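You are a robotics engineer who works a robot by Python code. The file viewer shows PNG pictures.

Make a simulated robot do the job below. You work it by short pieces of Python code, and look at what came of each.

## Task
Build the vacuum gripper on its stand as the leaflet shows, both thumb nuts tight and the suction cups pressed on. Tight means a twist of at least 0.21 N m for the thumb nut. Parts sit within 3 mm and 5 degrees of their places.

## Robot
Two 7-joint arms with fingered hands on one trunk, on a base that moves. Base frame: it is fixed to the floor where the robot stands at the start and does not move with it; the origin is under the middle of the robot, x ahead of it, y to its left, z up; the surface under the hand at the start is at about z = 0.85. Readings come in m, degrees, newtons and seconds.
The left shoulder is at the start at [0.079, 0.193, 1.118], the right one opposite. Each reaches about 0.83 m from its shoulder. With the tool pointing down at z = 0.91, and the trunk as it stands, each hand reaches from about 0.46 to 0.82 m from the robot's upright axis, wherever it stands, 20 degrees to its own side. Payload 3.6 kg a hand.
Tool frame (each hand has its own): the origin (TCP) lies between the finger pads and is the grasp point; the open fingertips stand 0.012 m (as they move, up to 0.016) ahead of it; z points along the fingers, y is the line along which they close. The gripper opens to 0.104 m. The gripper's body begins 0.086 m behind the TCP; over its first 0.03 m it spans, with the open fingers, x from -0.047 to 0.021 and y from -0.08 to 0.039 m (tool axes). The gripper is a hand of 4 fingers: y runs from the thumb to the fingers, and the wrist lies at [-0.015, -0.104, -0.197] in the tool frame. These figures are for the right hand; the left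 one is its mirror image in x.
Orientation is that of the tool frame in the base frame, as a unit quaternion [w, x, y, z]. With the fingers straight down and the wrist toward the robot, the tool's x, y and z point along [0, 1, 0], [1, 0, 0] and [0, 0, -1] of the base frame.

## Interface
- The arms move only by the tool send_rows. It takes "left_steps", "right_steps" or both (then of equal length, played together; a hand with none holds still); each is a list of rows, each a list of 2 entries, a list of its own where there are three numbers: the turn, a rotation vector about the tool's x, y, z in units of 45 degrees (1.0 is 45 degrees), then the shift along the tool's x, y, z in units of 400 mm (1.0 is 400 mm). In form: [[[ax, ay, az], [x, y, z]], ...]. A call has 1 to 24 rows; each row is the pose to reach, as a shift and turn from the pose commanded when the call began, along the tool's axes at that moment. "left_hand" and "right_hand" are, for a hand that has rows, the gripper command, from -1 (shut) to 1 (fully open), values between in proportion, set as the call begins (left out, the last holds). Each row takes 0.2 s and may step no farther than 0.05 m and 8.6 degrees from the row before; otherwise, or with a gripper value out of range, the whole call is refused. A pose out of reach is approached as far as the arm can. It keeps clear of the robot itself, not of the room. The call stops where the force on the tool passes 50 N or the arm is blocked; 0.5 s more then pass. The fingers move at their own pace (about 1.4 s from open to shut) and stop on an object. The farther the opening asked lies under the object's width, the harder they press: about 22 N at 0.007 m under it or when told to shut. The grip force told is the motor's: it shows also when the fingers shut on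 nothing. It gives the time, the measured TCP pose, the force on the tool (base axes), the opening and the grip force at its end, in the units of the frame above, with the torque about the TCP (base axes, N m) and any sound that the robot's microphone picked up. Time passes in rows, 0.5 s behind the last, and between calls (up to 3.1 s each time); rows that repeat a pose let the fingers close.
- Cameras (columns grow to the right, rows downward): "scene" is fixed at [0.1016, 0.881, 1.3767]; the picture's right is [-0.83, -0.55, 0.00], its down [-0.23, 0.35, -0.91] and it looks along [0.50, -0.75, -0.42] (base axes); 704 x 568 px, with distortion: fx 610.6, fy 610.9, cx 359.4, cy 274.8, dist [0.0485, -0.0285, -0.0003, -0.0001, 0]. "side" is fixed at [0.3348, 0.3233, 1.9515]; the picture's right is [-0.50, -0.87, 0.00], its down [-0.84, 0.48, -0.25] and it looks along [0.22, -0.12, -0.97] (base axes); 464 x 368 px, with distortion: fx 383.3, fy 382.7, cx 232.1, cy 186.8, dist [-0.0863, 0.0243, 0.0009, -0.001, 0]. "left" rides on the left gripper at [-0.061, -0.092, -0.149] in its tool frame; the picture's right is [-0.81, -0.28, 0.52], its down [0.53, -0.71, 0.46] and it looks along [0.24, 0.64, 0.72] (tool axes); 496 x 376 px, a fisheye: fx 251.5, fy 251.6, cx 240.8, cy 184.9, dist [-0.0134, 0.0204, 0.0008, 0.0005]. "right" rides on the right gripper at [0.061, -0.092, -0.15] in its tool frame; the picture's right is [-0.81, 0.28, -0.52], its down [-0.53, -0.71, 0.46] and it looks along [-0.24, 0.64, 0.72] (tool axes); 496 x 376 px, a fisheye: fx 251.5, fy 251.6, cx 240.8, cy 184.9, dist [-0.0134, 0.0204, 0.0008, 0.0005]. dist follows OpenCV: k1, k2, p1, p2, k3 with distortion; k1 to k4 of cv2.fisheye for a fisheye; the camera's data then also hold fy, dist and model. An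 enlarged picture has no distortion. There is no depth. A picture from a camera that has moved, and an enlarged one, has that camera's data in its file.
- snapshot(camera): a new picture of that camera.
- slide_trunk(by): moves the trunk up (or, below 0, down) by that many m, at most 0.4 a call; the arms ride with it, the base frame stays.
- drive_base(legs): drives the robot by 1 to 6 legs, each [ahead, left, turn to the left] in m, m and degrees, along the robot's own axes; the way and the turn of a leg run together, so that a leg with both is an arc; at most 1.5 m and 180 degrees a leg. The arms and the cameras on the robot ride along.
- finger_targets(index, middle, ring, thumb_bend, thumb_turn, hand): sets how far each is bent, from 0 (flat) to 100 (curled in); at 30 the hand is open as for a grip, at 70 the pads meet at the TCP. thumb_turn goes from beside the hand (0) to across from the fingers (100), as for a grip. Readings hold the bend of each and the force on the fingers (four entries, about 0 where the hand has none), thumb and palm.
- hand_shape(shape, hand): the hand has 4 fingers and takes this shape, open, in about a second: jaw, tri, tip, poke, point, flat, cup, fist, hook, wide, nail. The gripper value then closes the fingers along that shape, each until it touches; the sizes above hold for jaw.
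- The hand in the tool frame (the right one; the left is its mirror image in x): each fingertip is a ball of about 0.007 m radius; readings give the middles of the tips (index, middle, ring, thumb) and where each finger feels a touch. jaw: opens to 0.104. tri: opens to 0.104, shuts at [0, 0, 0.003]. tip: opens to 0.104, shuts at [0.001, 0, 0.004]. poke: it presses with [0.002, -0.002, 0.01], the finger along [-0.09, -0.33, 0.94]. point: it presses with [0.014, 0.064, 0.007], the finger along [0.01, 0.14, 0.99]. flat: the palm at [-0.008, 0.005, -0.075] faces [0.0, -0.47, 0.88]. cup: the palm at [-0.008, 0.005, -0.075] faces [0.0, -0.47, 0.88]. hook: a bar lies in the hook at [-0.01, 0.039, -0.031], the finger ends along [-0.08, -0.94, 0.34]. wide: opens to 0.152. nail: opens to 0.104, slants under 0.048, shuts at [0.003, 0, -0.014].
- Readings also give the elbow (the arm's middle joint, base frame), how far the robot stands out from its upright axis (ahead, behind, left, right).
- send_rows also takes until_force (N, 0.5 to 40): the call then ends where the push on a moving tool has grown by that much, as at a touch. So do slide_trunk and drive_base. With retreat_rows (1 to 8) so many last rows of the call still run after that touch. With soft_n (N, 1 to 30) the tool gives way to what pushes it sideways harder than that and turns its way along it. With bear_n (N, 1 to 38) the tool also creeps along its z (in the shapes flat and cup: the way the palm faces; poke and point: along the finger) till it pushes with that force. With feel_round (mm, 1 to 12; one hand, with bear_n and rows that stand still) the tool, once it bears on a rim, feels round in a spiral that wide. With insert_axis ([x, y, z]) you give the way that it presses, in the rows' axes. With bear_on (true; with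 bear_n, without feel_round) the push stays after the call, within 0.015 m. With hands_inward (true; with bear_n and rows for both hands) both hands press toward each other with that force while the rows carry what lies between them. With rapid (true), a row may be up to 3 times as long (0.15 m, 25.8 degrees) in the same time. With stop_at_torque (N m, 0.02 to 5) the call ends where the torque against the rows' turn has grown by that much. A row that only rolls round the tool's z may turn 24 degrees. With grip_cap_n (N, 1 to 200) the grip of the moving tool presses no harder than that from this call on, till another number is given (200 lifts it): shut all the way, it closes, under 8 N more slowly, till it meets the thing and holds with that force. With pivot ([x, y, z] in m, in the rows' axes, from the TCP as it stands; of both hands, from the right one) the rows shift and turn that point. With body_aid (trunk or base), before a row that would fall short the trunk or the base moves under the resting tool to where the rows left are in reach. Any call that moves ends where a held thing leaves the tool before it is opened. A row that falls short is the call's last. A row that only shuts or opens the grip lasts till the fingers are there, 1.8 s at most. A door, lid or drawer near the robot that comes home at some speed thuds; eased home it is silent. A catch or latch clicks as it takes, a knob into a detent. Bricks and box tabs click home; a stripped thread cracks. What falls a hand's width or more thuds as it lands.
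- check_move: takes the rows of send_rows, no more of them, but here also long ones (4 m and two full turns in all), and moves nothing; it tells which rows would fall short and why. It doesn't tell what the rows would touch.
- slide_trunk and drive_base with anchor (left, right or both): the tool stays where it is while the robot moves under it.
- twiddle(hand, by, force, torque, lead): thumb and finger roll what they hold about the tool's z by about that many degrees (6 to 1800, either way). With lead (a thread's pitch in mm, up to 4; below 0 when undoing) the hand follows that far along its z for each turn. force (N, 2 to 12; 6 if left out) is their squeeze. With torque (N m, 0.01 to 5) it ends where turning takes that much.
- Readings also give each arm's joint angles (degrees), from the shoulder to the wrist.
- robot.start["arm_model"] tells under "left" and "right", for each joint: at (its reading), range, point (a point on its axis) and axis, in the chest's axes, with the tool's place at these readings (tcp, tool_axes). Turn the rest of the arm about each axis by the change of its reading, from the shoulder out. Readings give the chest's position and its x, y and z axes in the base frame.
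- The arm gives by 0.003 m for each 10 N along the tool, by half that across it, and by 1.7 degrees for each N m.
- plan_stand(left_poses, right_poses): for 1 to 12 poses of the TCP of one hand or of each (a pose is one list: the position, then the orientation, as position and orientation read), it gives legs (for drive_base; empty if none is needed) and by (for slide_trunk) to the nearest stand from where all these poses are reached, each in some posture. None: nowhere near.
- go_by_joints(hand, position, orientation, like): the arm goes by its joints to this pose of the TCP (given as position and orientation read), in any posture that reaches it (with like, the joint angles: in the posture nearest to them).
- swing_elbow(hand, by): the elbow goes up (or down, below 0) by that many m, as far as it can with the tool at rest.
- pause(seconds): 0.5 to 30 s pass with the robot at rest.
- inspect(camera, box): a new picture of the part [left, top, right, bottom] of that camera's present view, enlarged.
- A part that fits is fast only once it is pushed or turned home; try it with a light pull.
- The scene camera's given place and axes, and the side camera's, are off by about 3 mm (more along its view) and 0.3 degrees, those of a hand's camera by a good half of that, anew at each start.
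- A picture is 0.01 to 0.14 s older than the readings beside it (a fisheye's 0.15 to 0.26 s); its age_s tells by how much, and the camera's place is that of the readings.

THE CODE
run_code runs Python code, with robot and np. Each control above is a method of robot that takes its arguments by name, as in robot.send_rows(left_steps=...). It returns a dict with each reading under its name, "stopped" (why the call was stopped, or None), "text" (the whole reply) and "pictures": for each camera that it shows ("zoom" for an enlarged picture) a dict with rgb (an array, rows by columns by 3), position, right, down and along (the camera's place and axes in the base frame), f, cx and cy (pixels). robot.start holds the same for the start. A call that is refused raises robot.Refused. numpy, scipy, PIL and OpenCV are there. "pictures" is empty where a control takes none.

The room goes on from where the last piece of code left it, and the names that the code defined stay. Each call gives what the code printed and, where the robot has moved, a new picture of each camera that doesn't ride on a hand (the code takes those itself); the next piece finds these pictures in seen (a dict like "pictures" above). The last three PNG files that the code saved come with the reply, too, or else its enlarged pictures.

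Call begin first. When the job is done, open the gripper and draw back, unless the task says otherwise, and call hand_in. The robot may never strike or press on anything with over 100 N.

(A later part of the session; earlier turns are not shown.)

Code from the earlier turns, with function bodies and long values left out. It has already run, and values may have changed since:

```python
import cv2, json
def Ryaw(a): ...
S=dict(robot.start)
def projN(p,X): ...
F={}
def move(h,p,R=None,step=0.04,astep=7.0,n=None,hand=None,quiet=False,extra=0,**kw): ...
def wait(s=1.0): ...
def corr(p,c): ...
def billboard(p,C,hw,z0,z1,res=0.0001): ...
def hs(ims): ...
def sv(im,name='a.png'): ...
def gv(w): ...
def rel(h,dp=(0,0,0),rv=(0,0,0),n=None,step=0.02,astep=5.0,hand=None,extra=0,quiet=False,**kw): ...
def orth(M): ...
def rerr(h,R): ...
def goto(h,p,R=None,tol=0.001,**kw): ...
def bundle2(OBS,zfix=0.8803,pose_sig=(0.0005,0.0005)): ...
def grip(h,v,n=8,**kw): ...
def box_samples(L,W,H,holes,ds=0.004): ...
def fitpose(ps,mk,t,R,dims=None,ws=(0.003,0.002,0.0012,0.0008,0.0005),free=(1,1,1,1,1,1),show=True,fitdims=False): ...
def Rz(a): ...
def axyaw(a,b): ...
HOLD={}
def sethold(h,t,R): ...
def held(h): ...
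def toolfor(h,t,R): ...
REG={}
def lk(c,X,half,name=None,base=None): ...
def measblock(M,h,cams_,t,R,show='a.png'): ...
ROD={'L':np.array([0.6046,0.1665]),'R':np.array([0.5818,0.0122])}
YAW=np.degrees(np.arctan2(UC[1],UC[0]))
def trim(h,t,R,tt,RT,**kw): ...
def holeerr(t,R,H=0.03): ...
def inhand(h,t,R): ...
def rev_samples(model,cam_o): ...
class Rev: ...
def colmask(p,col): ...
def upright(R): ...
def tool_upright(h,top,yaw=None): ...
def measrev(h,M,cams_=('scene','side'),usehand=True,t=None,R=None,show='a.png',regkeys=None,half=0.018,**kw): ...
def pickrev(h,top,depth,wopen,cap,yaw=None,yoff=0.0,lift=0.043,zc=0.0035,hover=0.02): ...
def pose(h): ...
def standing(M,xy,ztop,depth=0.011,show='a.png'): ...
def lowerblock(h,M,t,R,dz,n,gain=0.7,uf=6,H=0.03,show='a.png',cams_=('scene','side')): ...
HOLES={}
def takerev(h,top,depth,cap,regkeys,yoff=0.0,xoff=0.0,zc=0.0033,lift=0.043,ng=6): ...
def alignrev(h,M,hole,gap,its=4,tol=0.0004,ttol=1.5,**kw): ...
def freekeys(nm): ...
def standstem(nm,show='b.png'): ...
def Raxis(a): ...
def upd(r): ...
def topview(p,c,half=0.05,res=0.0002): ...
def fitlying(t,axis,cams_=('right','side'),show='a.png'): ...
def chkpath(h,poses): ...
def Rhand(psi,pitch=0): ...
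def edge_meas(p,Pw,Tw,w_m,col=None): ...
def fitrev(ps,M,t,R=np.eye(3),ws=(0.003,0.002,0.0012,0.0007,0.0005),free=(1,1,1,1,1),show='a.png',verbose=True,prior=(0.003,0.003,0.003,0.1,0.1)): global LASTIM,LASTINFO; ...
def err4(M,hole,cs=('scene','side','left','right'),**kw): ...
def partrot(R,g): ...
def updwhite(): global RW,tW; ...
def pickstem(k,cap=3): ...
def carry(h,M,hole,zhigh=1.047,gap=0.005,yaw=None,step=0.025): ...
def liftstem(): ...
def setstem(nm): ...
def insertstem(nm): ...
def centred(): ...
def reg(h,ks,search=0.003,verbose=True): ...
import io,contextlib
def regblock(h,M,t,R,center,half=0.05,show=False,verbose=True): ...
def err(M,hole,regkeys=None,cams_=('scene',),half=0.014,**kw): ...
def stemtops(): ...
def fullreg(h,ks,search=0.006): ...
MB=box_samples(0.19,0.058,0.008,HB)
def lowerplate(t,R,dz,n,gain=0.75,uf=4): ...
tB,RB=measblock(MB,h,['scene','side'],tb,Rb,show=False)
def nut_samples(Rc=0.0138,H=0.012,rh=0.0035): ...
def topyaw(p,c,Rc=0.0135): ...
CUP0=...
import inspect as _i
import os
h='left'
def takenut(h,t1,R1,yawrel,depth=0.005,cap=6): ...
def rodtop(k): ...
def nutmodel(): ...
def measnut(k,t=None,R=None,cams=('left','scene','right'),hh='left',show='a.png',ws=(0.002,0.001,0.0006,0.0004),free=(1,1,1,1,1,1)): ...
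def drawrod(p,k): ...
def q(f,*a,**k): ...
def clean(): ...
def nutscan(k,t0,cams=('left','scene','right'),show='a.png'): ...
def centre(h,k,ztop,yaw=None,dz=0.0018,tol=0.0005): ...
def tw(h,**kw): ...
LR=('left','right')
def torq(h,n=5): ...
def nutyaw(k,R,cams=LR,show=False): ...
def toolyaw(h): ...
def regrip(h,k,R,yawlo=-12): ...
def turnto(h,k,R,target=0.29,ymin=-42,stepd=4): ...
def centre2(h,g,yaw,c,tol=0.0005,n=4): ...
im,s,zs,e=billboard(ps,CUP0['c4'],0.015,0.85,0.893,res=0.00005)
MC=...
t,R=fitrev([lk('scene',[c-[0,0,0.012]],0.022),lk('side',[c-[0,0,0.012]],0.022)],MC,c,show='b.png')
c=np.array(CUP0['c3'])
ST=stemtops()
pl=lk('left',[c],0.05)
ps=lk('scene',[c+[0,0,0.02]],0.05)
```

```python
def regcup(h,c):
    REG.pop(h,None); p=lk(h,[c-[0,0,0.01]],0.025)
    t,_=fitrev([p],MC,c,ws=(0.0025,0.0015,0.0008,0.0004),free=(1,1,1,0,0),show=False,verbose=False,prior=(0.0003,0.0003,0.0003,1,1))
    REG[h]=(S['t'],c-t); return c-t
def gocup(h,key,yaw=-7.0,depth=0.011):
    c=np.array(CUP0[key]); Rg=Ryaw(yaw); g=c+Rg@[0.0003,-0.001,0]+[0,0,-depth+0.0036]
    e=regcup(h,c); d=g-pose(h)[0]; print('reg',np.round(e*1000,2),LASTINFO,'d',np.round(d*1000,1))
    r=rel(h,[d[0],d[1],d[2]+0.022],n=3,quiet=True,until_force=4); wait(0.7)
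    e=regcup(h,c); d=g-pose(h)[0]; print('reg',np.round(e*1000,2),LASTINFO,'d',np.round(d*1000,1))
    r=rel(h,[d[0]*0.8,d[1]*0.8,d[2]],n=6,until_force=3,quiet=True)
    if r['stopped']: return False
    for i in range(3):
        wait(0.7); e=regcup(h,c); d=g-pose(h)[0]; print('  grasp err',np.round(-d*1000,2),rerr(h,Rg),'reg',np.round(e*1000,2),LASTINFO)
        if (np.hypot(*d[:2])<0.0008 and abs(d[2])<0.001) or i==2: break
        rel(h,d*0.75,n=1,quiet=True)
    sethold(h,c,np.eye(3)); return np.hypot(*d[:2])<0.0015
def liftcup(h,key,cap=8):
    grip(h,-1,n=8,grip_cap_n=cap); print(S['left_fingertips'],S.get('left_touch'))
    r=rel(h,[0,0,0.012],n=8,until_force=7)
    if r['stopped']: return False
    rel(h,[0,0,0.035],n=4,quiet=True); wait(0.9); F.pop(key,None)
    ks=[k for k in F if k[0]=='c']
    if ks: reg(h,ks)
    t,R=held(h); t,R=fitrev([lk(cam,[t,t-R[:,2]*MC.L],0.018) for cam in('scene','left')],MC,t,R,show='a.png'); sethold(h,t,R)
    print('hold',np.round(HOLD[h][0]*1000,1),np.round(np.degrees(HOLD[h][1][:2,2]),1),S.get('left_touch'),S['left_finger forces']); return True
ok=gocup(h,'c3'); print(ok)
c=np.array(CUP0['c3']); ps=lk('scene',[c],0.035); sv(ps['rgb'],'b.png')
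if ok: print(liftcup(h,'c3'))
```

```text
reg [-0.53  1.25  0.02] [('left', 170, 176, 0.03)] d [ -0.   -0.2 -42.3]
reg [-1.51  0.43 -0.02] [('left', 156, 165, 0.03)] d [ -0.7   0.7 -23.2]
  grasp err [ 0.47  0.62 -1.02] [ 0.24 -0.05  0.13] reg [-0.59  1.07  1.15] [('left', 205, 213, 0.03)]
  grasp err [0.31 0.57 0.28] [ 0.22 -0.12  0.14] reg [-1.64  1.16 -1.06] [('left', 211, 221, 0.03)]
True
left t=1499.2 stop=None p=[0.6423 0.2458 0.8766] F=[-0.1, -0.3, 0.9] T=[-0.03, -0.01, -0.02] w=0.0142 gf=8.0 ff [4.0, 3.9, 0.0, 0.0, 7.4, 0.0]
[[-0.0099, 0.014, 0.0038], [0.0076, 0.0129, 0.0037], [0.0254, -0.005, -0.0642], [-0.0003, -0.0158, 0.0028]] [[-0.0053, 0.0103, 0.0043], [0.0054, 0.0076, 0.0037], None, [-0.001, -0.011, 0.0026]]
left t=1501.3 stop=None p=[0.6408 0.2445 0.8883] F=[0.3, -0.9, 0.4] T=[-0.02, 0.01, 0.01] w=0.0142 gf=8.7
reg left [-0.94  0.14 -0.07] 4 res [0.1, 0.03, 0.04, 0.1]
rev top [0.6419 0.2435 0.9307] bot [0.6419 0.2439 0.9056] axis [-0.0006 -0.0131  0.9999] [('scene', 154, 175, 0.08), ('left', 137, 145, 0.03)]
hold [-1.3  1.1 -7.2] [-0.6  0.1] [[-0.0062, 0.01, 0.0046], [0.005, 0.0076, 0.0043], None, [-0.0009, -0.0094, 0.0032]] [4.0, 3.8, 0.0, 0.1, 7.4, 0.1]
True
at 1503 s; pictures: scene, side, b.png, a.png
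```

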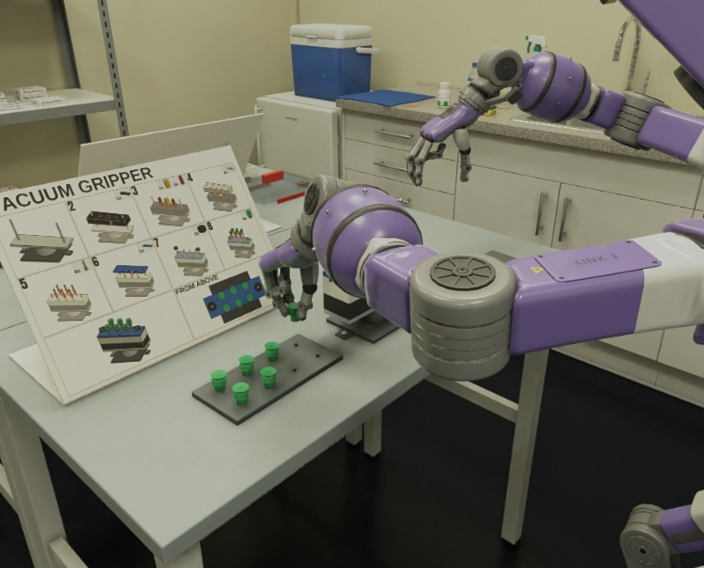

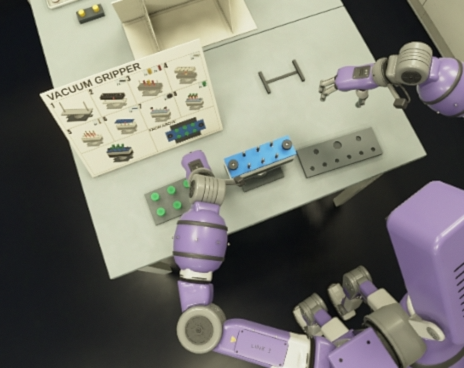

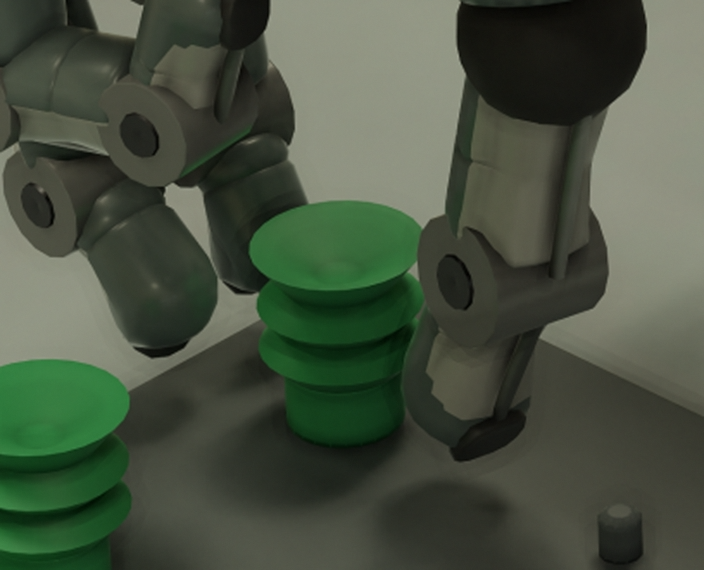

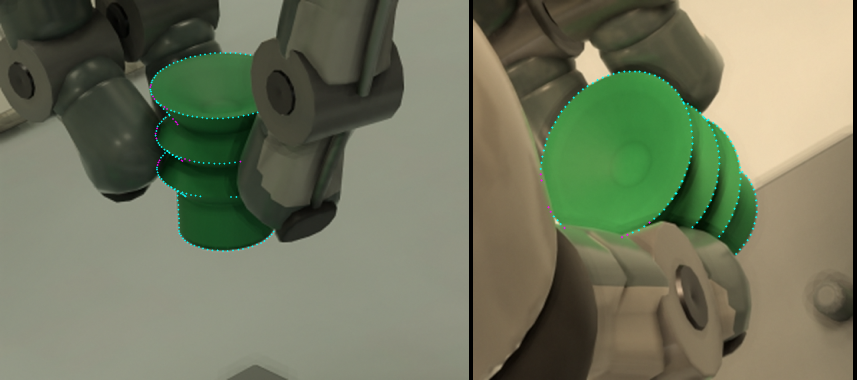

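```python
ZT=0.9918
def stemtip(k): return np.array([ST[k][0],ST[k][1],ZT])
def meascup(k,cams=('left','scene','right'),t=None,R=None,show='a.png',M=None,upd_hold=True,**kw):
    c=np.array([ST[k][0],ST[k][1],0.966])
    with contextlib.redirect_stdout(io.StringIO()):
        for cam in cams:
            if cam in LR: regblock(cam,MB,tB,RB,c,half=0.07)
    if t is None: t,R=held('left')
    t,R=fitrev([lk(cam,[t,t-R[:,2]*MC.L],0.018) for cam in cams],M or MC,t,R,show=show,verbose=False,**kw)
    if upd_hold: sethold('left',t,R)
    e=t-R[:,2]*MC.L-stemtip(k)
    print('  ',k,'bottom-tip mm',np.round(e*1000,2),'tilt',np.round(np.degrees(R[:2,2]),1),LASTINFO,[np.round(REG[cam][1]*1000,1).tolist() for cam in cams if cam in LR]); return t,R,e
def carrycup(h,k,yaw,zhigh=1.055):
    r=rel(h,[0,0,zhigh-pose(h)[0][2]],step=0.025,quiet=True)
    if r['stopped']: return r
    pt,Rt_=tool_upright(h,stemtip(k)+[0,0,MC.L+0.005],yaw)
    r=move(h,[pt[0],pt[1],zhigh],Rt_,step=0.025,astep=5,quiet=True); wait(0.5)
    if r['stopped']: return r
    r=move(h,pt,Rt_,step=0.012,until_force=4); wait(0.9); print(S.get('left_touch'),S['left_joint angles']); return r
r=carrycup(h,'nl',YAW)
t,R,e=meascup('nl')
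ims=[]
for cam in('left','scene','right'):
    p=lk(cam,[stemtip('nl')+[0,0,0.005]],0.035); im=p['rgb'].copy(); th=np.linspace(0,2*np.pi,24)
    for rr,dz in[(0.0019,0),(0.0035,0.003)]:
        u,v=projN(p,stemtip('nl')+np.stack([rr*np.cos(th),rr*np.sin(th),-dz+0*th],1))
        for a,b in zip(u,v): cv2.circle(im,(int(round(a)),int(round(b))),1,(255,0,0),-1)
    ims.append(im)
sv(hs(ims),'b.png')
```

```text
left t=1509.3 stop=None p=[0.5801 0.1326 1.0149] F=[-0.3, 0.8, -0.6] T=[0.01, 0.0, 0.0] w=0.0142 gf=8.4 err 0.5mm 0.14deg
[[-0.0058, 0.0099, 0.0037], [0.0052, 0.0084, 0.0042], None, [-0.0012, -0.0103, 0.0035]] [121.3, 45.3, -76.7, 105.4, 65.4, -79.6, 51.9]
   nl bottom-tip mm [-0.32  0.2   5.21] tilt [0.2 0.2] [('left', 147, 164, 0.06), ('scene', 165, 177, 0.05), ('right', 106, 238, 0.22)] [[-0.7, 0.5, 0.2], [-0.7, -0.7, 0.2]]
at 1510 s; pictures: scene, side, a.png, b.png
```

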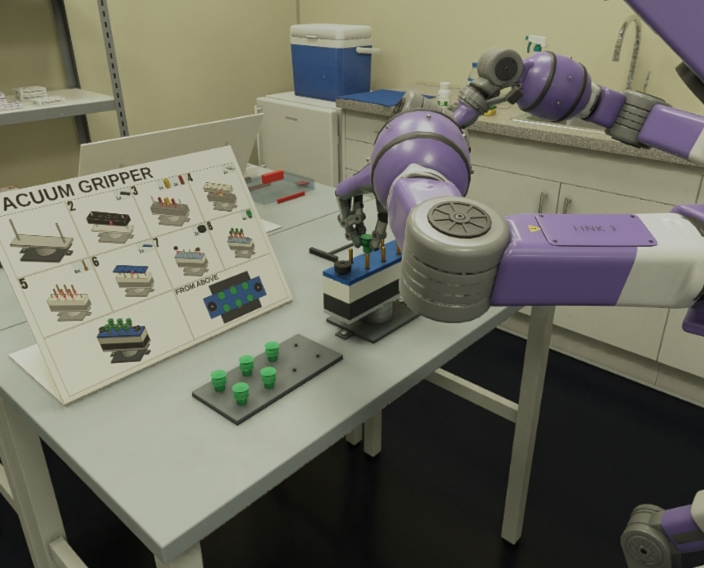

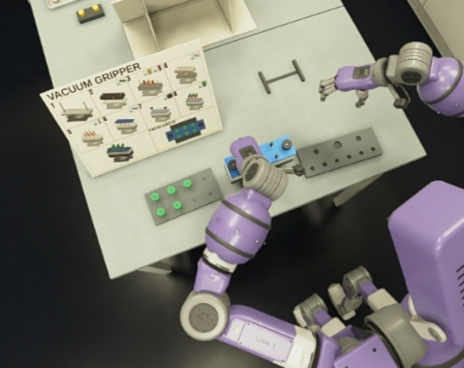

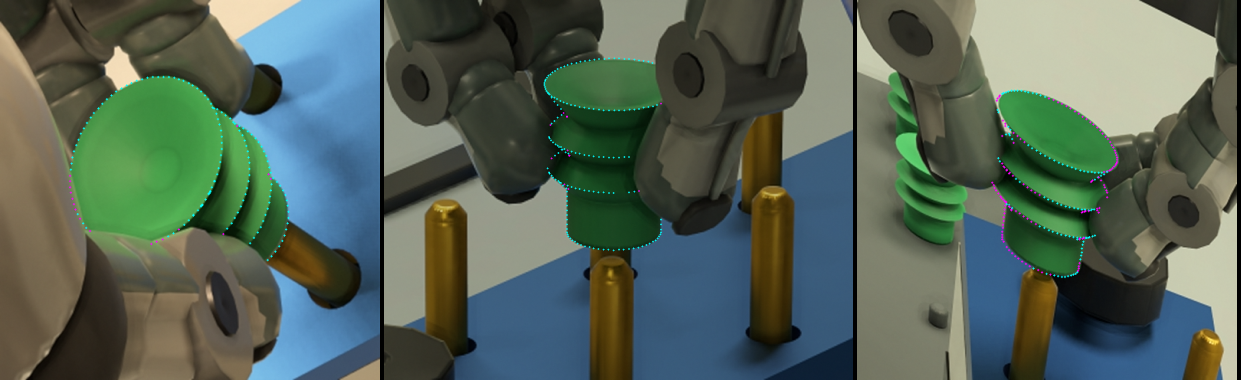

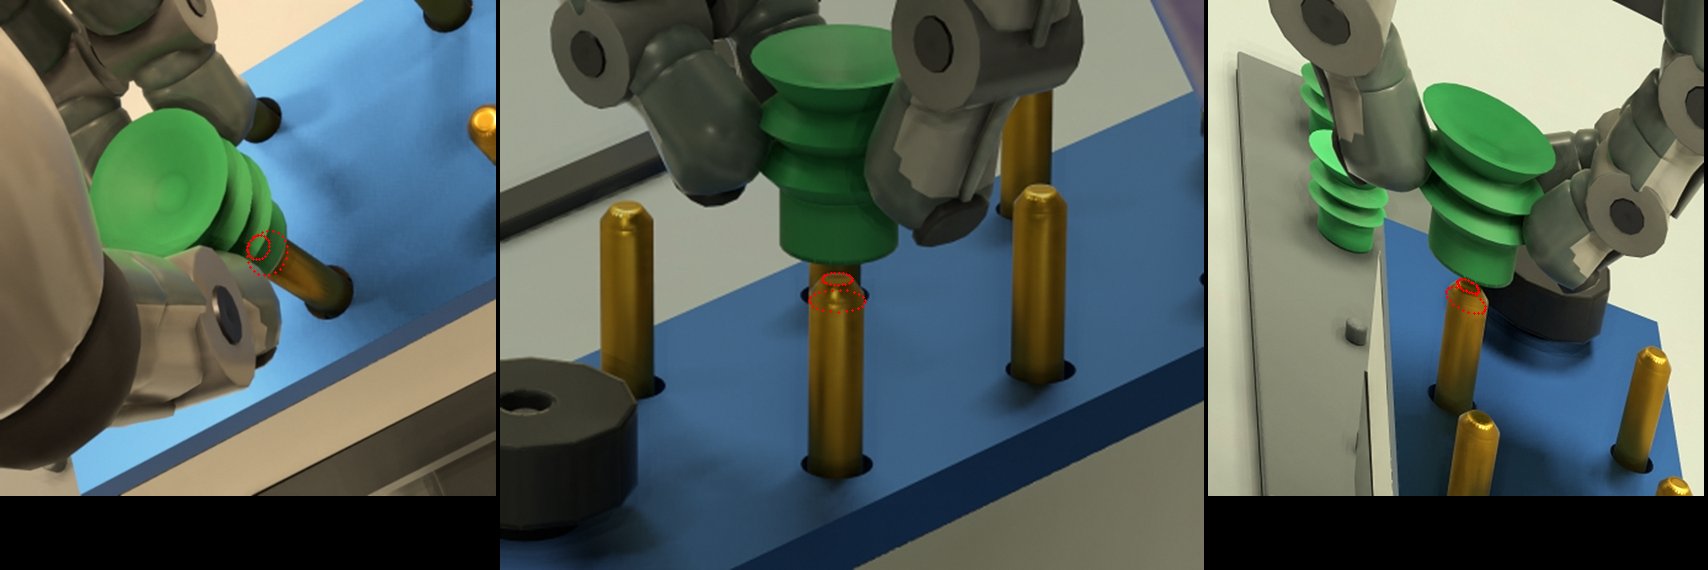

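```python
def aligncup(k,e,cams=('left','scene','right'),tol=0.0007):
    rel(h,[-e[0]*0.75,-e[1]*0.75,-(e[2]-0.0012)],n=4,until_force=3,quiet=True); wait(0.8)
    for i in range(4):
        t,R,e=meascup(k,cams,show=False)
        if np.hypot(*e[:2])<tol or i==3: break
        rel(h,[-e[0]*0.7,-e[1]*0.7,-(e[2]-0.0008)*0.5],n=1,quiet=True); wait(0.8)
    return t,R,e
t,R,e=aligncup('nl',e)
if np.hypot(*e[:2])<0.001:
    r=rel(h,[0,0,-0.008],n=12,until_force=2.5); wait(0.8); print(S['left_mean force'])
    t,R,e=meascup('nl'); print(HOLD[h][0])
```

```text
nl bottom-tip mm [-0.35 -0.83  0.48] tilt [-0.1  0.1] [('left', 141, 149, 0.05), ('scene', 123, 173, 0.11), ('right', 187, 248, 0.12)] [[0.5, 0.4, 0.6], [-0.8, -0.6, 0.2]]
   nl bottom-tip mm [ 0.35 -0.39  0.42] tilt [0.1 0.3] [('left', 135, 151, 0.06), ('scene', 153, 174, 0.08), ('right', 170, 248, 0.16)] [[0.2, 1.4, 0.1], [-0.7, -0.6, 0.2]]
left t=1516.1 stop=None p=[0.5817 0.1333 1.0033] F=[-0.2, 0.0, -0.2] T=[0.0, 0.01, 0.0] w=0.0108 gf=8.4
[-0.2, -0.15, 0.1]
   nl bottom-tip mm [ 1.47  0.86 -6.21] tilt [ 2.6 -3. ] [('left', 122, 135, 0.07), ('scene', 64, 110, 0.16), ('right', 160, 198, 0.08)] [[0.9, 0.8, 0.3], [-0.7, -0.5, 0.3]]
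[-0.0017  0.0031 -0.0078]
at 1517 s; pictures: scene, side, a.png
```

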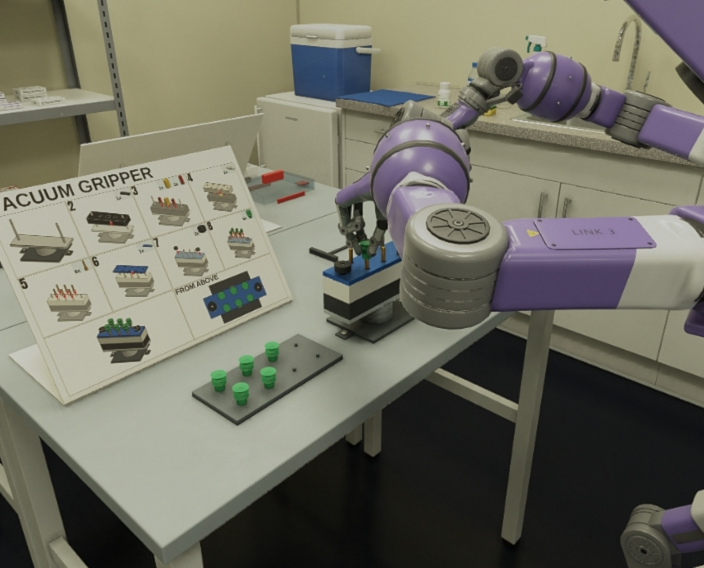

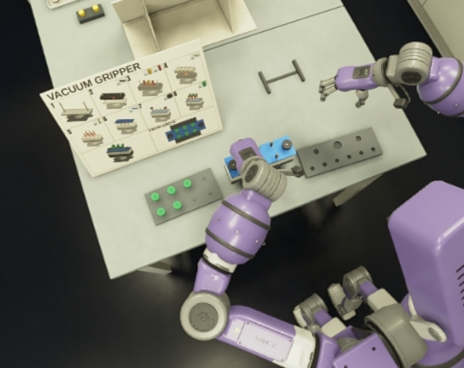

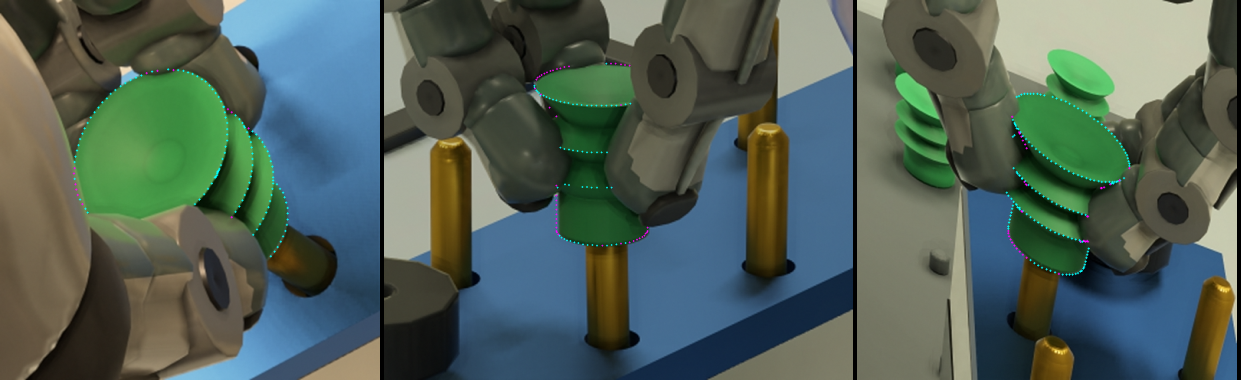

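```python
print(S['left_fingertips'],S.get('left_touch'))
rel(h,[-0.0016,0.0,0],n=2,until_force=3); wait(0.8); t,R,e=meascup('nl',show=False)
r=rel(h,[0,0,-0.006],n=10,until_force=3); wait(0.8); print(S['left_mean force'],S['left_fingertips'],S.get('left_touch'))
t,R,e=meascup('nl'); print(HOLD[h][0])
```

```text
[[-0.0092, 0.0124, 0.0041], [0.0093, 0.0081, 0.0026], [0.0247, -0.0043, -0.0653], [-0.0006, -0.0096, 0.0025]] [[-0.0079, 0.0111, 0.0038], [0.0067, 0.0078, 0.0033], None, [0.0007, -0.0076, 0.0023]]
left t=1517.6 stop=None p=[0.5789 0.1328 1.0035] F=[-0.2, 0.1, -0.8] T=[-0.02, -0.02, 0.0] w=0.0094 gf=5.6
   nl bottom-tip mm [-1.35 -0.23 -6.45] tilt [ 1.  -1.1] [('left', 132, 146, 0.07), ('scene', 76, 121, 0.14), ('right', 153, 199, 0.12)] [[-0.1, 0.7, 1.8], [-0.7, -0.4, 0.2]]
HEARD snap 1520.7
left t=1520.7 stop=stopped in row 9 (left hand): the force on the tool changed by as much as was asked; the commanded pose now lies on the row's line, as far along as the tool got p=[0.58   0.1317 1.0006] F=[0.9, 0.9, 1.1] T=[-0.01, -0.04, 0.03] w=0.0076 gf=6.6 SOUND [('heard', 'snap')]
[0.03, -0.22, 2.26] [[-0.0084, 0.0106, 0.004], [0.0095, 0.0079, 0.0033], [0.0247, -0.0043, -0.0653], [-0.0014, -0.0117, 0.0028]] [[-0.0083, 0.0099, 0.0042], [0.0071, 0.0054, 0.0037], None, [-0.0008, -0.0093, 0.0026]]
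   nl bottom-tip mm [-0.57 -0.95 -8.09] tilt [-0.3 -1.1] [('left', 87, 123, 0.12), ('scene', 112, 118, 0.08), ('right', 125, 196, 0.16)] [[-1.7, 0.5, -1.0], [-0.7, -0.2, -0.2]]
[-0.002   0.0017 -0.0082]
at 1522 s; pictures: scene, side, a.png
```

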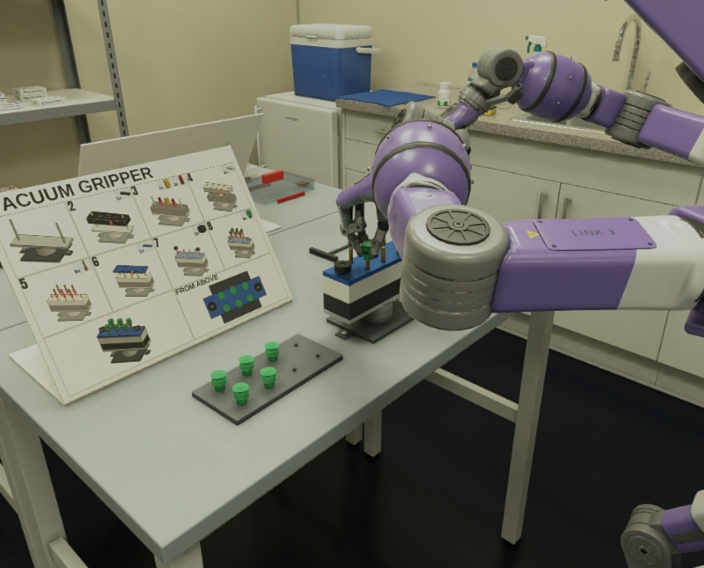

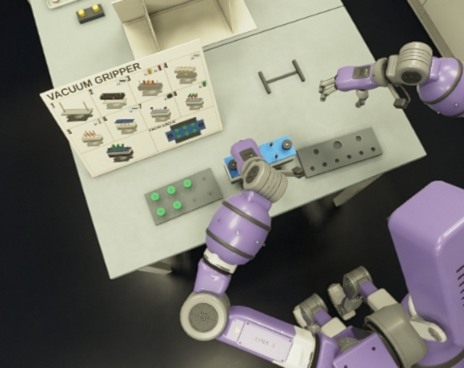

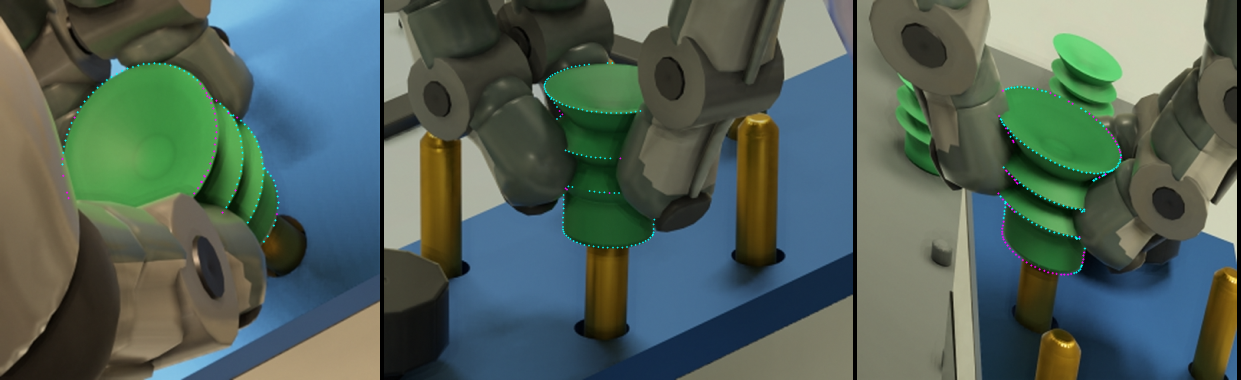

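```python
r=rel(h,[0,0,-0.002],n=5,until_force=2.5); wait(0.6); print(S['left_mean force']); t,R,e=meascup('nl',show=False)
for i in range(6):
    r=rel(h,[0,0,0.001],n=2,quiet=True); wait(0.7); Fz=S['left_mean force'][2]; print(S['left_mean force'],S['left_grip_width']); t,R,e=meascup('nl',show=False)
    if Fz<-0.9: break
rel(h,[0,0,-0.001],n=2,quiet=True); wait(0.6); print(S['left_mean force'])
grip(h,gv(0.029),n=5); print(S['left_fingertips']); wait(0.5)
r=rel(h,[0,0,0.022],n=8,until_force=2.5); wait(0.8)
t,R,e=meascup('nl',t=stemtip('nl')+[0,0,MC.L-0.008],R=np.eye(3),upd_hold=False)
```

```text
left t=1522.8 stop=None p=[0.5791 0.1321 1.0009] F=[0.5, 0.6, 3.3] T=[0.0, -0.04, 0.0] w=0.0098 gf=8.0
[0.65, 0.43, 3.69]
   nl bottom-tip mm [-0.43 -0.83 -8.05] tilt [ 0.  -1.2] [('left', 119, 144, 0.09), ('scene', 110, 118, 0.05), ('right', 130, 193, 0.16)] [[-1.3, -0.6, -0.1], [-0.7, 0.0, -0.3]]
[0.41, 0.02, 3.06] 0.0088
   nl bottom-tip mm [-0.86 -0.25 -8.04] tilt [-0.5 -0.6] [('left', 115, 124, 0.05), ('scene', 99, 110, 0.08), ('right', 156, 192, 0.08)] [[-0.1, 0.0, 0.7], [-0.7, 0.0, -0.3]]
[0.6, -0.19, 2.65] 0.0088
   nl bottom-tip mm [-0.73 -0.27 -8.05] tilt [-0.4 -1. ] [('left', 111, 126, 0.07), ('scene', 94, 116, 0.1), ('right', 166, 197, 0.08)] [[-0.2, 0.1, 0.7], [-0.6, -0.3, -0.1]]
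[-0.24, 0.04, 1.07] 0.0086
   nl bottom-tip mm [-0.84 -0.26 -7.98] tilt [-0.3 -0.9] [('left', 113, 125, 0.07), ('scene', 117, 125, 0.08), ('right', 149, 198, 0.11)] [[-0.0, 0.4, 0.8], [-0.7, -0.2, -0.1]]
[-0.19, 0.06, -1.38] 0.0086
   nl bottom-tip mm [-0.81 -0.14 -7.67] tilt [-0.4 -1.2] [('left', 112, 128, 0.08), ('scene', 112, 124, 0.08), ('right', 146, 199, 0.12)] [[-0.9, -0.5, 0.7], [-0.6, -0.3, -0.1]]
[0.39, -0.3, -0.56]
left t=1532.6 stop=None p=[0.5782 0.133  1.0017] F=[0.2, 0.4, -0.6] T=[0.02, -0.01, -0.02] w=0.029 gf=0.1 ff [0.1, 0.1, 0.0, 0.0, 0.0, 0.0]
[[-0.009, 0.0202, 0.0038], [0.0088, 0.0216, 0.0039], [0.0251, -0.0068, -0.0551], [-0.0004, -0.0221, 0.0027]]
left t=1535.1 stop=None p=[0.5778 0.1315 1.0223] F=[0.3, 0.2, -0.1] T=[0.02, 0.01, 0.0] w=0.029 gf=0.1
   nl bottom-tip mm [-0.28  0.73 -8.05] tilt [-0.3  0.3] [('left', 170, 179, 0.07), ('scene', 257, 282, 0.05), ('right', 160, 280, 0.19)] [[-0.0, 0.7, -0.7], [-0.6, -0.2, -0.1]]
at 1536 s; pictures: scene, side, a.png
```

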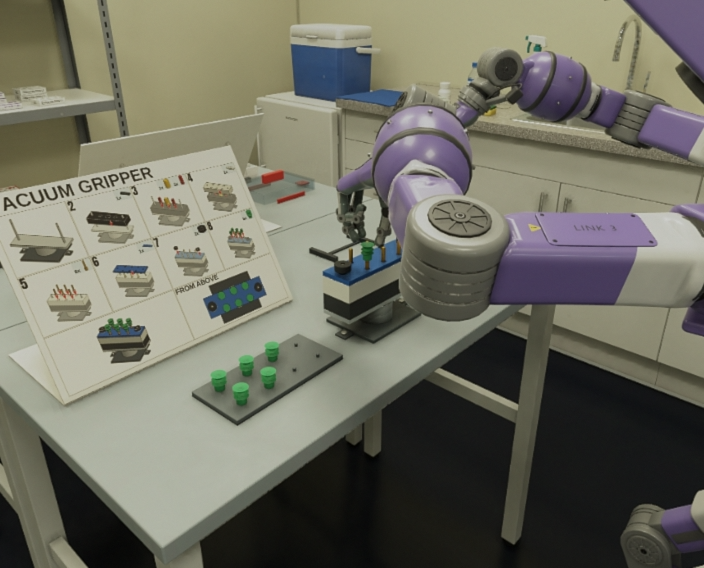

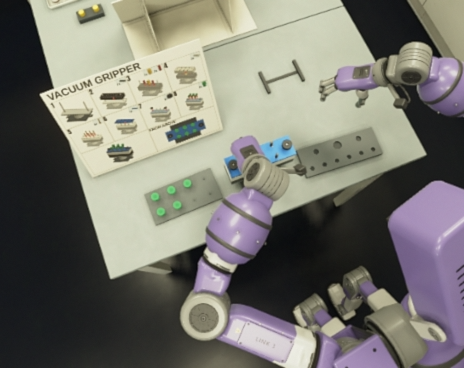

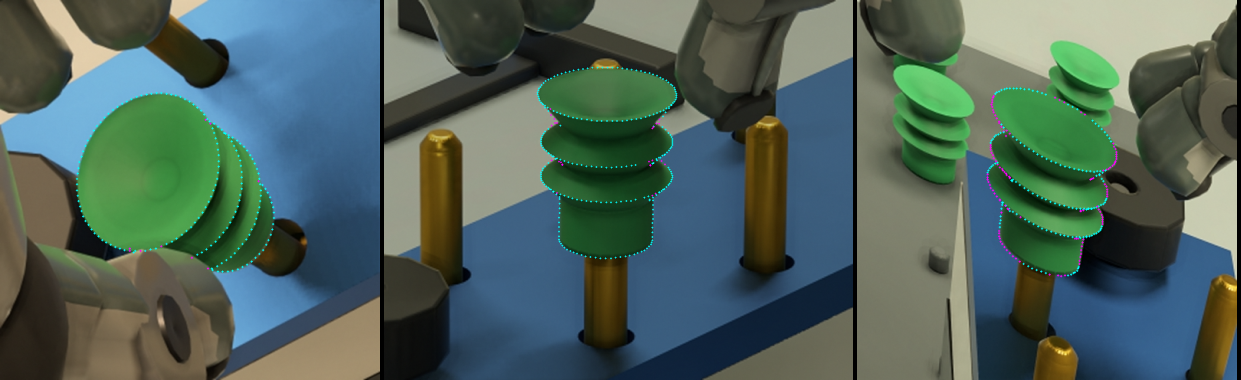

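```python
CUPPOS={'nl':(t.copy(),R.copy())}
def fetch(key,yaw=-7.0):
    c=np.array(CUP0[key]); p,_=pose(h)
    r=rel(h,[0,0,max(0.0,1.05-p[2])],step=0.02,quiet=True)
    r=move(h,[c[0],c[1],1.04],yaw,step=0.035,astep=6,hand=gv(0.030),quiet=True)
    if r['stopped']: return False
    r=move(h,c+[0,0,0.035],yaw,step=0.025,quiet=True); wait(0.9)
    if r['stopped']: return False
    if not gocup(h,key,yaw): return False
    return liftcup(h,key,cap=7)
ok=fetch('c2'); print(ok)
if ok:
    os.replace('a.png','c.png')
    pt,Rt_=tool_upright(h,stemtip('fl')+[0,0,MC.L+0.005],-53); print(chkpath(h,[(np.array([0.648,0.29,1.055]),Ryaw(-7)),(np.array([pt[0],pt[1],1.055]),Rt_),(pt-[0,0,0.015],Rt_)]))
    r=carrycup(h,'fl',-53); t,R,e=meascup('fl',cams=LR)
    sv(hs([lk(cam,[stemtip('fl')+[0,0,0.01]],0.06)['rgb'] for cam in('left','scene','right')]),'b.png')
```

```text
reg [0.11 0.44 0.21] [('left', 159, 163, 0.03)] d [ -0.3   2.2 -41.7]
reg [-0.83  0.67  0.11] [('left', 169, 176, 0.03)] d [ -0.1  -1.  -23.8]
  grasp err [ 0.72 -0.61  0.4 ] [-0.03  0.04 -0.14] reg [ 0.01  0.66 -0.51] [('left', 207, 211, 0.03)]
  grasp err [-0.02  0.27  0.62] [-0.11  0.07 -0.24] reg [-1.16 -0.28  0.02] [('left', 198, 206, 0.03)]
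left t=1549.0 stop=None p=[0.647  0.2955 0.8753] F=[0.0, 0.7, -0.2] T=[-0.02, -0.01, -0.03] w=0.016 gf=4.6 ff [1.9, 2.3, 0.1, 0.0, 4.2, 0.0]
[[-0.0096, 0.0135, 0.0022], [0.009, 0.0114, 0.0046], [0.0248, -0.006, -0.0652], [0.0004, -0.0163, 0.0033]] [[-0.0055, 0.0095, 0.0035], [0.0061, 0.0082, 0.0038], None, [-0.0006, -0.0099, 0.003]]
left t=1551.1 stop=None p=[0.6485 0.2974 0.8879] F=[0.3, 0.2, -1.0] T=[0.01, 0.01, -0.01] w=0.0142 gf=4.8
reg left [-0.22 -0.45 -0.27] 3 res [0.07, 0.03, 0.09]
rev top [0.6479 0.2948 0.9301] bot [0.6475 0.2943 0.905 ] axis [0.016  0.0201 0.9997] [('scene', 146, 166, 0.05), ('left', 149, 158, 0.03)]
hold [-0.7  0.6 -7.2] [1.1 0.7] [[-0.0059, 0.0097, 0.0042], [0.0049, 0.0084, 0.0038], None, [-0.0015, -0.0104, 0.0027]] [3.2, 3.4, 0.1, 0.0, 5.7, 0.1]
True
every row is in reach
left fingertips at the last pose, as now bent (base frame): [[0.618, 0.11, 0.995], [0.631, 0.123, 0.995], [0.633, 0.145, 1.065], [0.607, 0.139, 0.996]]
left t=1559.9 stop=None p=[0.6169 0.1268 1.0131] F=[0.0, -0.1, 0.5] T=[0.0, 0.03, -0.04] w=0.0132 gf=6.6 err 1.1mm 0.06deg
[[-0.0069, 0.0093, 0.004], [0.0064, 0.0074, 0.0037], None, [-0.0008, -0.0101, 0.0028]] [116.0, 40.5, -68.6, 82.4, 91.0, -70.7, -12.9]
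   fl bottom-tip mm [-0.03 -0.78  4.32] tilt [-1.9 -1. ] [('left', 144, 155, 0.07), ('right', 157, 177, 0.08)] [[-0.1, -0.7, -0.2], [-0.7, -0.2, -0.2]]
at 1561 s; pictures: scene, side, c.png, a.png, b.png
```

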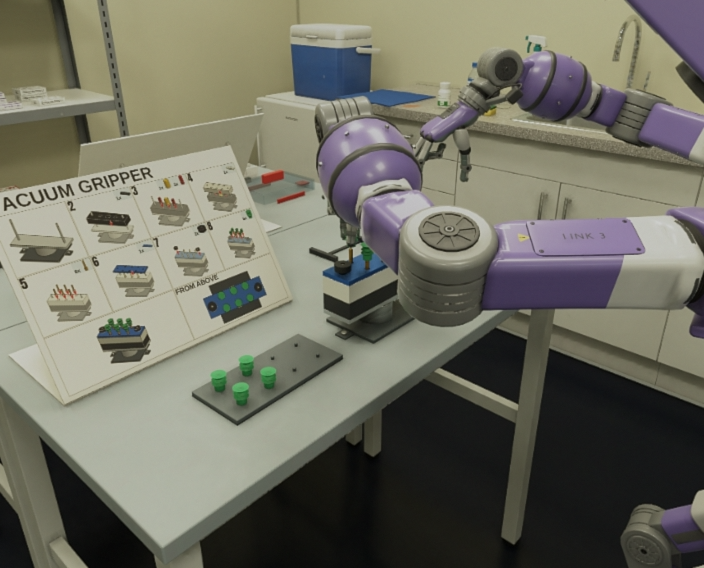

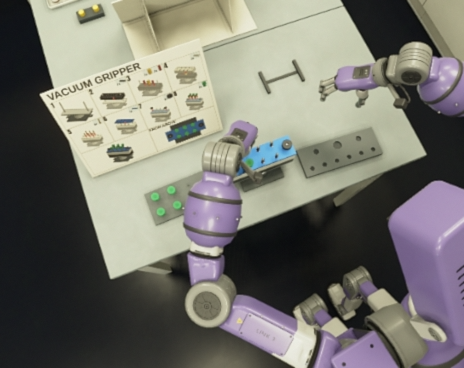

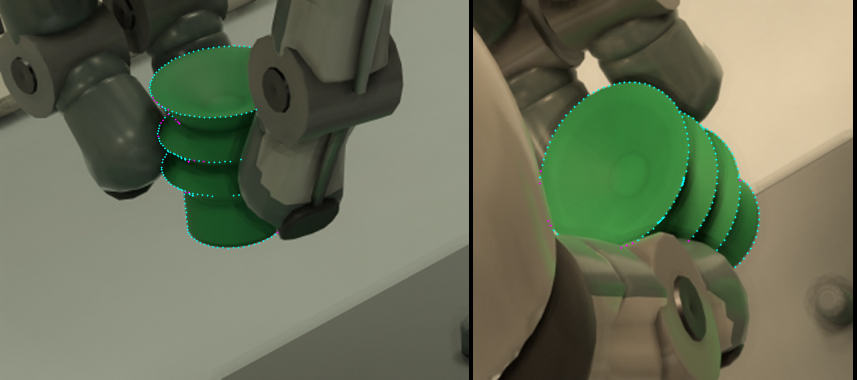

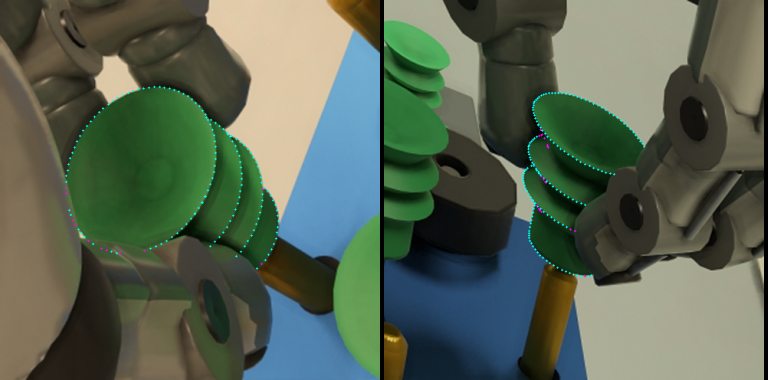

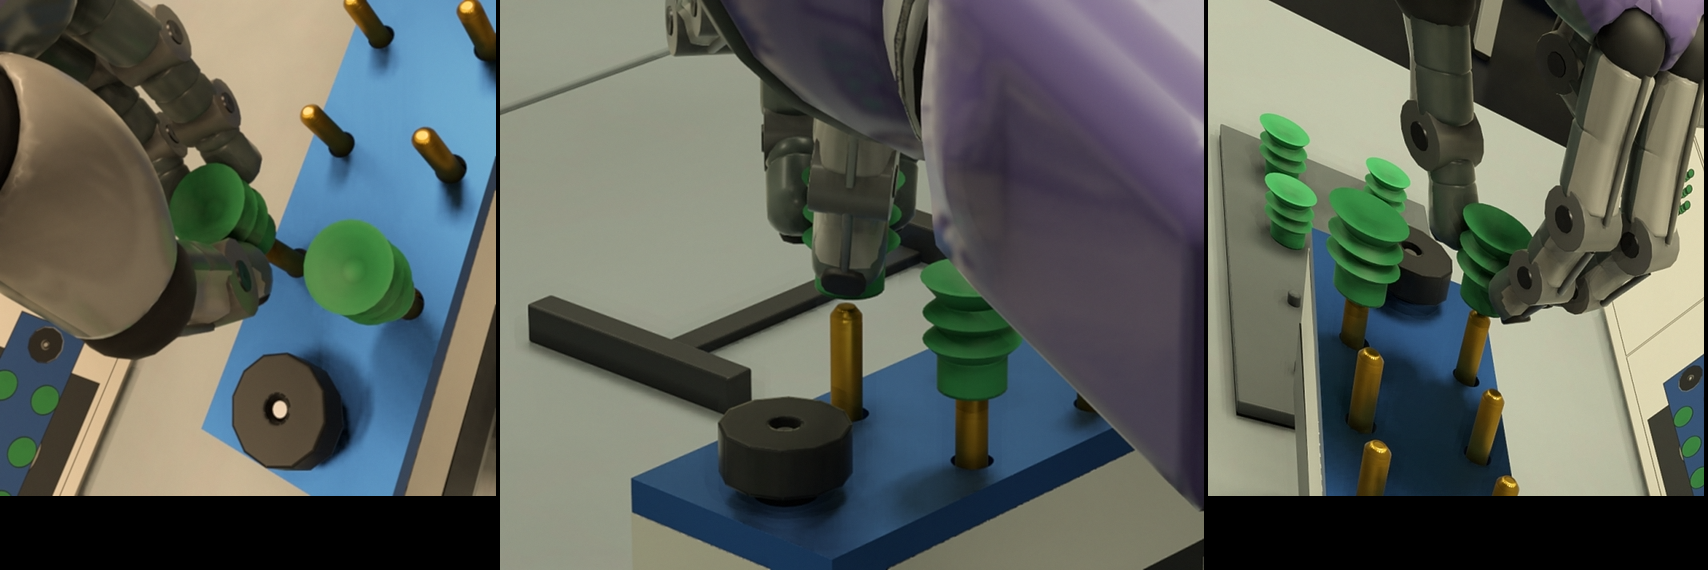

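```python
def presscup(k,e,cams):
    t,R,e=aligncup(k,e,cams,tol=0.0008)
    if np.hypot(*e[:2])>0.0012: return False
    snap=False
    r=rel(h,[0,0,-e[2]-0.0055],n=8,until_force=2.5); snap|=r.get('heard')=='snap'; wait(0.7)
    t,R,e=meascup(k,cams,show='a.png'); print(S['left_mean force'],S['left_grip_width'])
    if e[2]>-0.004: return False
    for i in range(3):
        if snap: break
        r=rel(h,[0,0,-0.005],n=8,until_force=3+1.5*i); snap|='snap' in str(r.get('heard')); r=wait(0.7); snap|='snap' in str(r.get('heard'))
        t,R,e=meascup(k,cams,show='a.png'); print(S['left_mean force'],S['left_grip_width'])
    return snap
def pulltest(k,cams):
    for i in range(7):
        r=rel(h,[0,0,0.001],n=2,quiet=True); wait(0.6); Fz=S['left_mean force'][2]
        if Fz<-0.8: break
    print('pull',S['left_mean force'],i+1); t,R,e=meascup(k,cams,show=False)
    rel(h,[0,0,-0.0015],n=2,quiet=True); wait(0.5); return e
def letgo(k,cams):
    grip(h,gv(0.028),n=5); print(S['left_fingertips'],S.get('left_touch')); wait(0.5)
    r=rel(h,[0,0,0.022],n=8,until_force=2.5); wait(0.8)
    t,R,e=meascup(k,cams,t=stemtip(k)+[0,0,MC.L-0.008],R=np.eye(3),upd_hold=False); CUPPOS[k]=(t,R); return r
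snap=presscup('fl',e,LR); print('snap',snap)
if snap: pulltest('fl',LR); letgo('fl',LR)
```

```text
fl bottom-tip mm [-0.72  0.31  1.45] tilt [-0.8  0.3] [('left', 154, 169, 0.05), ('right', 164, 186, 0.08)] [[-0.0, -0.1, -0.6], [-0.6, -0.1, -0.2]]
left t=1564.8 stop=None p=[0.6165 0.1282 1.0043] F=[0.6, 0.0, 0.8] T=[0.01, -0.02, 0.03] w=0.0137 gf=4.8
   fl bottom-tip mm [ 0.3   1.03 -4.92] tilt [-0.1 -1.2] [('left', 142, 156, 0.05), ('right', 150, 170, 0.04)] [[0.8, 1.3, 0.4], [-0.6, -0.1, -0.0]]
[0.07, 0.27, 0.16] 0.0137
left t=1567.3 stop=None p=[0.6169 0.1262 1.0002] F=[0.7, 0.5, 1.7] T=[0.01, 0.0, 0.01] w=0.0137 gf=4.9
   fl bottom-tip mm [-0.34  0.29 -8.39] tilt [-0.5 -0.8] [('left', 146, 163, 0.05), ('right', 148, 175, 0.04)] [[-1.3, 0.4, 1.3], [-0.7, -0.2, -0.0]]
[0.19, 0.12, 1.84] 0.0137
HEARD snap 1570.1
left t=1570.1 stop=stopped in row 8 (left hand): the force on the tool changed by as much as was asked; the commanded pose now lies on the row's line, as far along as the tool got p=[0.6165 0.1261 1.0004] F=[0.1, 0.2, 2.7] T=[-0.01, -0.01, 0.0] w=0.0121 gf=6.8 SOUND [('heard', 'snap')]
   fl bottom-tip mm [-0.18 -0.01 -8.13] tilt [-0.8 -0.3] [('left', 144, 155, 0.03), ('right', 150, 169, 0.04)] [[-0.8, 0.8, -0.3], [-0.6, -0.0, -0.3]]
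[0.27, 0.09, 2.22] 0.0121
snap True
pull [0.19, -0.14, -0.85] 3
   fl bottom-tip mm [-0.9   0.01 -7.68] tilt [-1.8  0.1] [('left', 132, 140, 0.05), ('right', 144, 174, 0.04)] [[-1.0, 0.8, 0.2], [-0.6, -0.0, -0.3]]
left t=1577.8 stop=None p=[0.6161 0.1266 1.0001] F=[-0.6, 0.3, -0.4] T=[0.01, -0.03, 0.0] w=0.0271 gf=0.1 ff [0.0, 0.1, 0.1, 0.0, 0.1, 0.0]
[[-0.0084, 0.0217, 0.0043], [0.0085, 0.0214, 0.004], [0.0254, -0.0066, -0.0546], [-0.0008, -0.0219, 0.0027]] None
left t=1580.2 stop=None p=[0.6156 0.1283 1.0224] F=[-0.2, 0.1, 0.2] T=[0.01, 0.01, 0.03] w=0.0271 gf=0.1
   fl bottom-tip mm [ 0.21 -0.1  -8.05] tilt [-0.2  0.1] [('left', 162, 169, 0.06), ('right', 219, 258, 0.08)] [[-0.3, 0.8, -0.6], [-0.6, 0.0, -0.3]]
at 1581 s; pictures: scene, side, a.png
```

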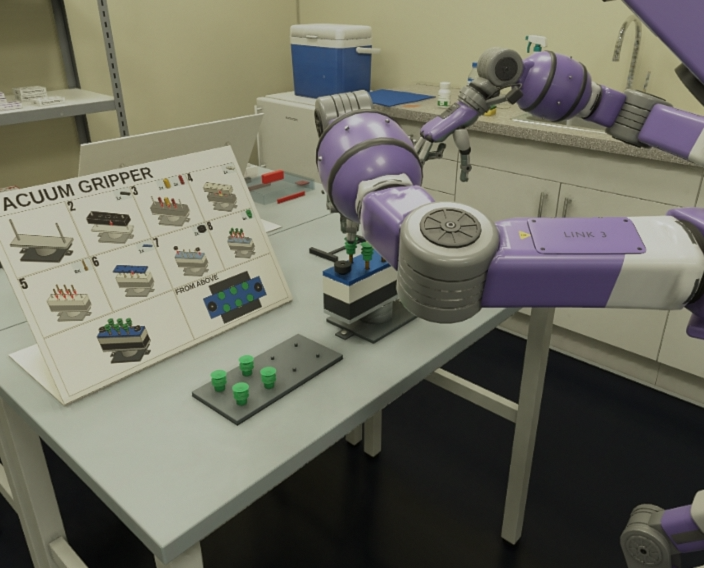

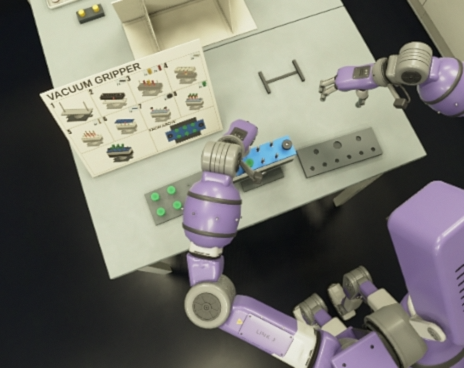

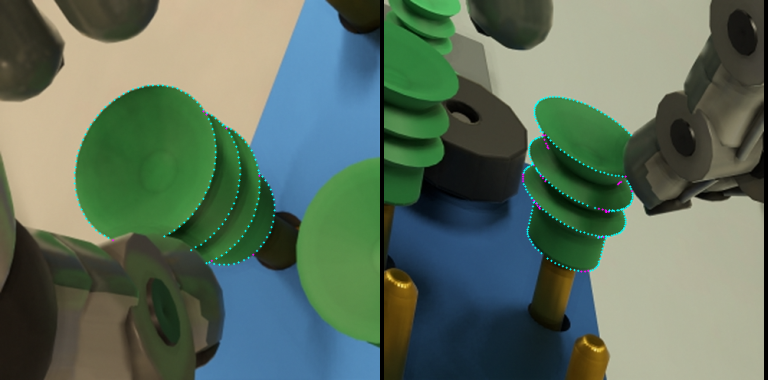

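```python
print(chkpath(h,[(np.array([0.654,0.344,1.04]),Ryaw(25)),(np.array([0.654,0.344,0.875]),Ryaw(25))]))
ok=fetch('c1',yaw=25.0); print(ok)
if ok:
    os.replace('a.png','c.png')
    r=carrycup(h,'nm',YAW); t,R,e=meascup('nm',cams=LR)
    sv(hs([lk(cam,[stemtip('nm')+[0,0,0.01]],0.06)['rgb'] for cam in('left','scene','right')]),'b.png')
```

```text
every row is in reach
left fingertips at the last pose, as now bent (base frame): [[0.677, 0.345, 0.872], [0.67, 0.36, 0.872], [0.638, 0.363, 0.931], [0.635, 0.334, 0.873]]
reg [-1.04  0.46  1.04] [('left', 170, 175, 0.03)] d [  0.3   0.  -42.3]
reg [-1.6  -0.02  0.11] [('left', 169, 178, 0.03)] d [  0.6  -1.1 -22.2]
  grasp err [0.64 0.79 0.29] [ 0.07 -0.16 -0.12] reg [-1.39  1.44  0.14] [('left', 212, 218, 0.03)]
  grasp err [ 0.23 -0.8  -0.5 ] [ 0.12 -0.16  0.03] reg [ 0.23 -0.13 -0.05] [('left', 203, 208, 0.03)]
  grasp err [0.58 0.73 0.42] [ 0.15 -0.14 -0.08] reg [-0.84  0.54  0.26] [('left', 215, 219, 0.03)]
left t=1596.1 stop=None p=[0.6546 0.3443 0.8758] F=[0.5, -0.7, 1.3] T=[-0.02, -0.01, 0.01] w=0.0122 gf=7.5 ff [5.4, 1.8, 0.0, 0.0, 6.6, 0.0]
[[-0.0085, 0.0129, 0.0056], [0.0097, 0.0111, 0.0033], [0.0249, -0.0047, -0.0655], [0.0014, -0.0152, 0.0031]] [[-0.0071, 0.0087, 0.0052], [0.0063, 0.008, 0.0043], None, [-0.0002, -0.0092, 0.0027]]
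left t=1598.1 stop=None p=[0.6531 0.3434 0.8873] F=[0.3, -0.3, -0.4] T=[-0.02, 0.02, 0.02] w=0.0141 gf=2.6
reg left [-1.21  1.14  0.67] 2 res [0.11, 0.07]
rev top [0.6539 0.344  0.929 ] bot [0.6536 0.3442 0.9039] axis [ 0.0127 -0.0087  0.9999] [('scene', 201, 229, 0.1), ('left', 151, 160, 0.05)]
hold [-0.5  0.8 -7. ] [-0.3  0.1] [[-0.0073, 0.0095, 0.004], None, None, [-0.0004, -0.0101, 0.0034]] [2.6, 0.4, 0.1, 0.0, 2.9, 0.0]
True
left t=1607.0 stop=None p=[0.5749 0.0928 1.0147] F=[-0.2, -0.2, 0.5] T=[-0.01, 0.02, -0.02] w=0.0121 gf=5.2 err 0.4mm 0.23deg
[[-0.0071, 0.0093, 0.0046], [0.0046, 0.0075, 0.0039], None, [-0.0011, -0.0095, 0.0027]] [120.9, 39.7, -75.9, 105.9, 63.0, -82.9, 56.7]
   nm bottom-tip mm [0.25 0.33 6.5 ] tilt [-0.9 -1.2] [('left', 123, 135, 0.08), ('right', 217, 245, 0.07)] [[0.4, 0.5, 0.6], [-0.5, -0.2, -0.1]]
at 1608 s; pictures: scene, side, c.png, a.png, b.png
```

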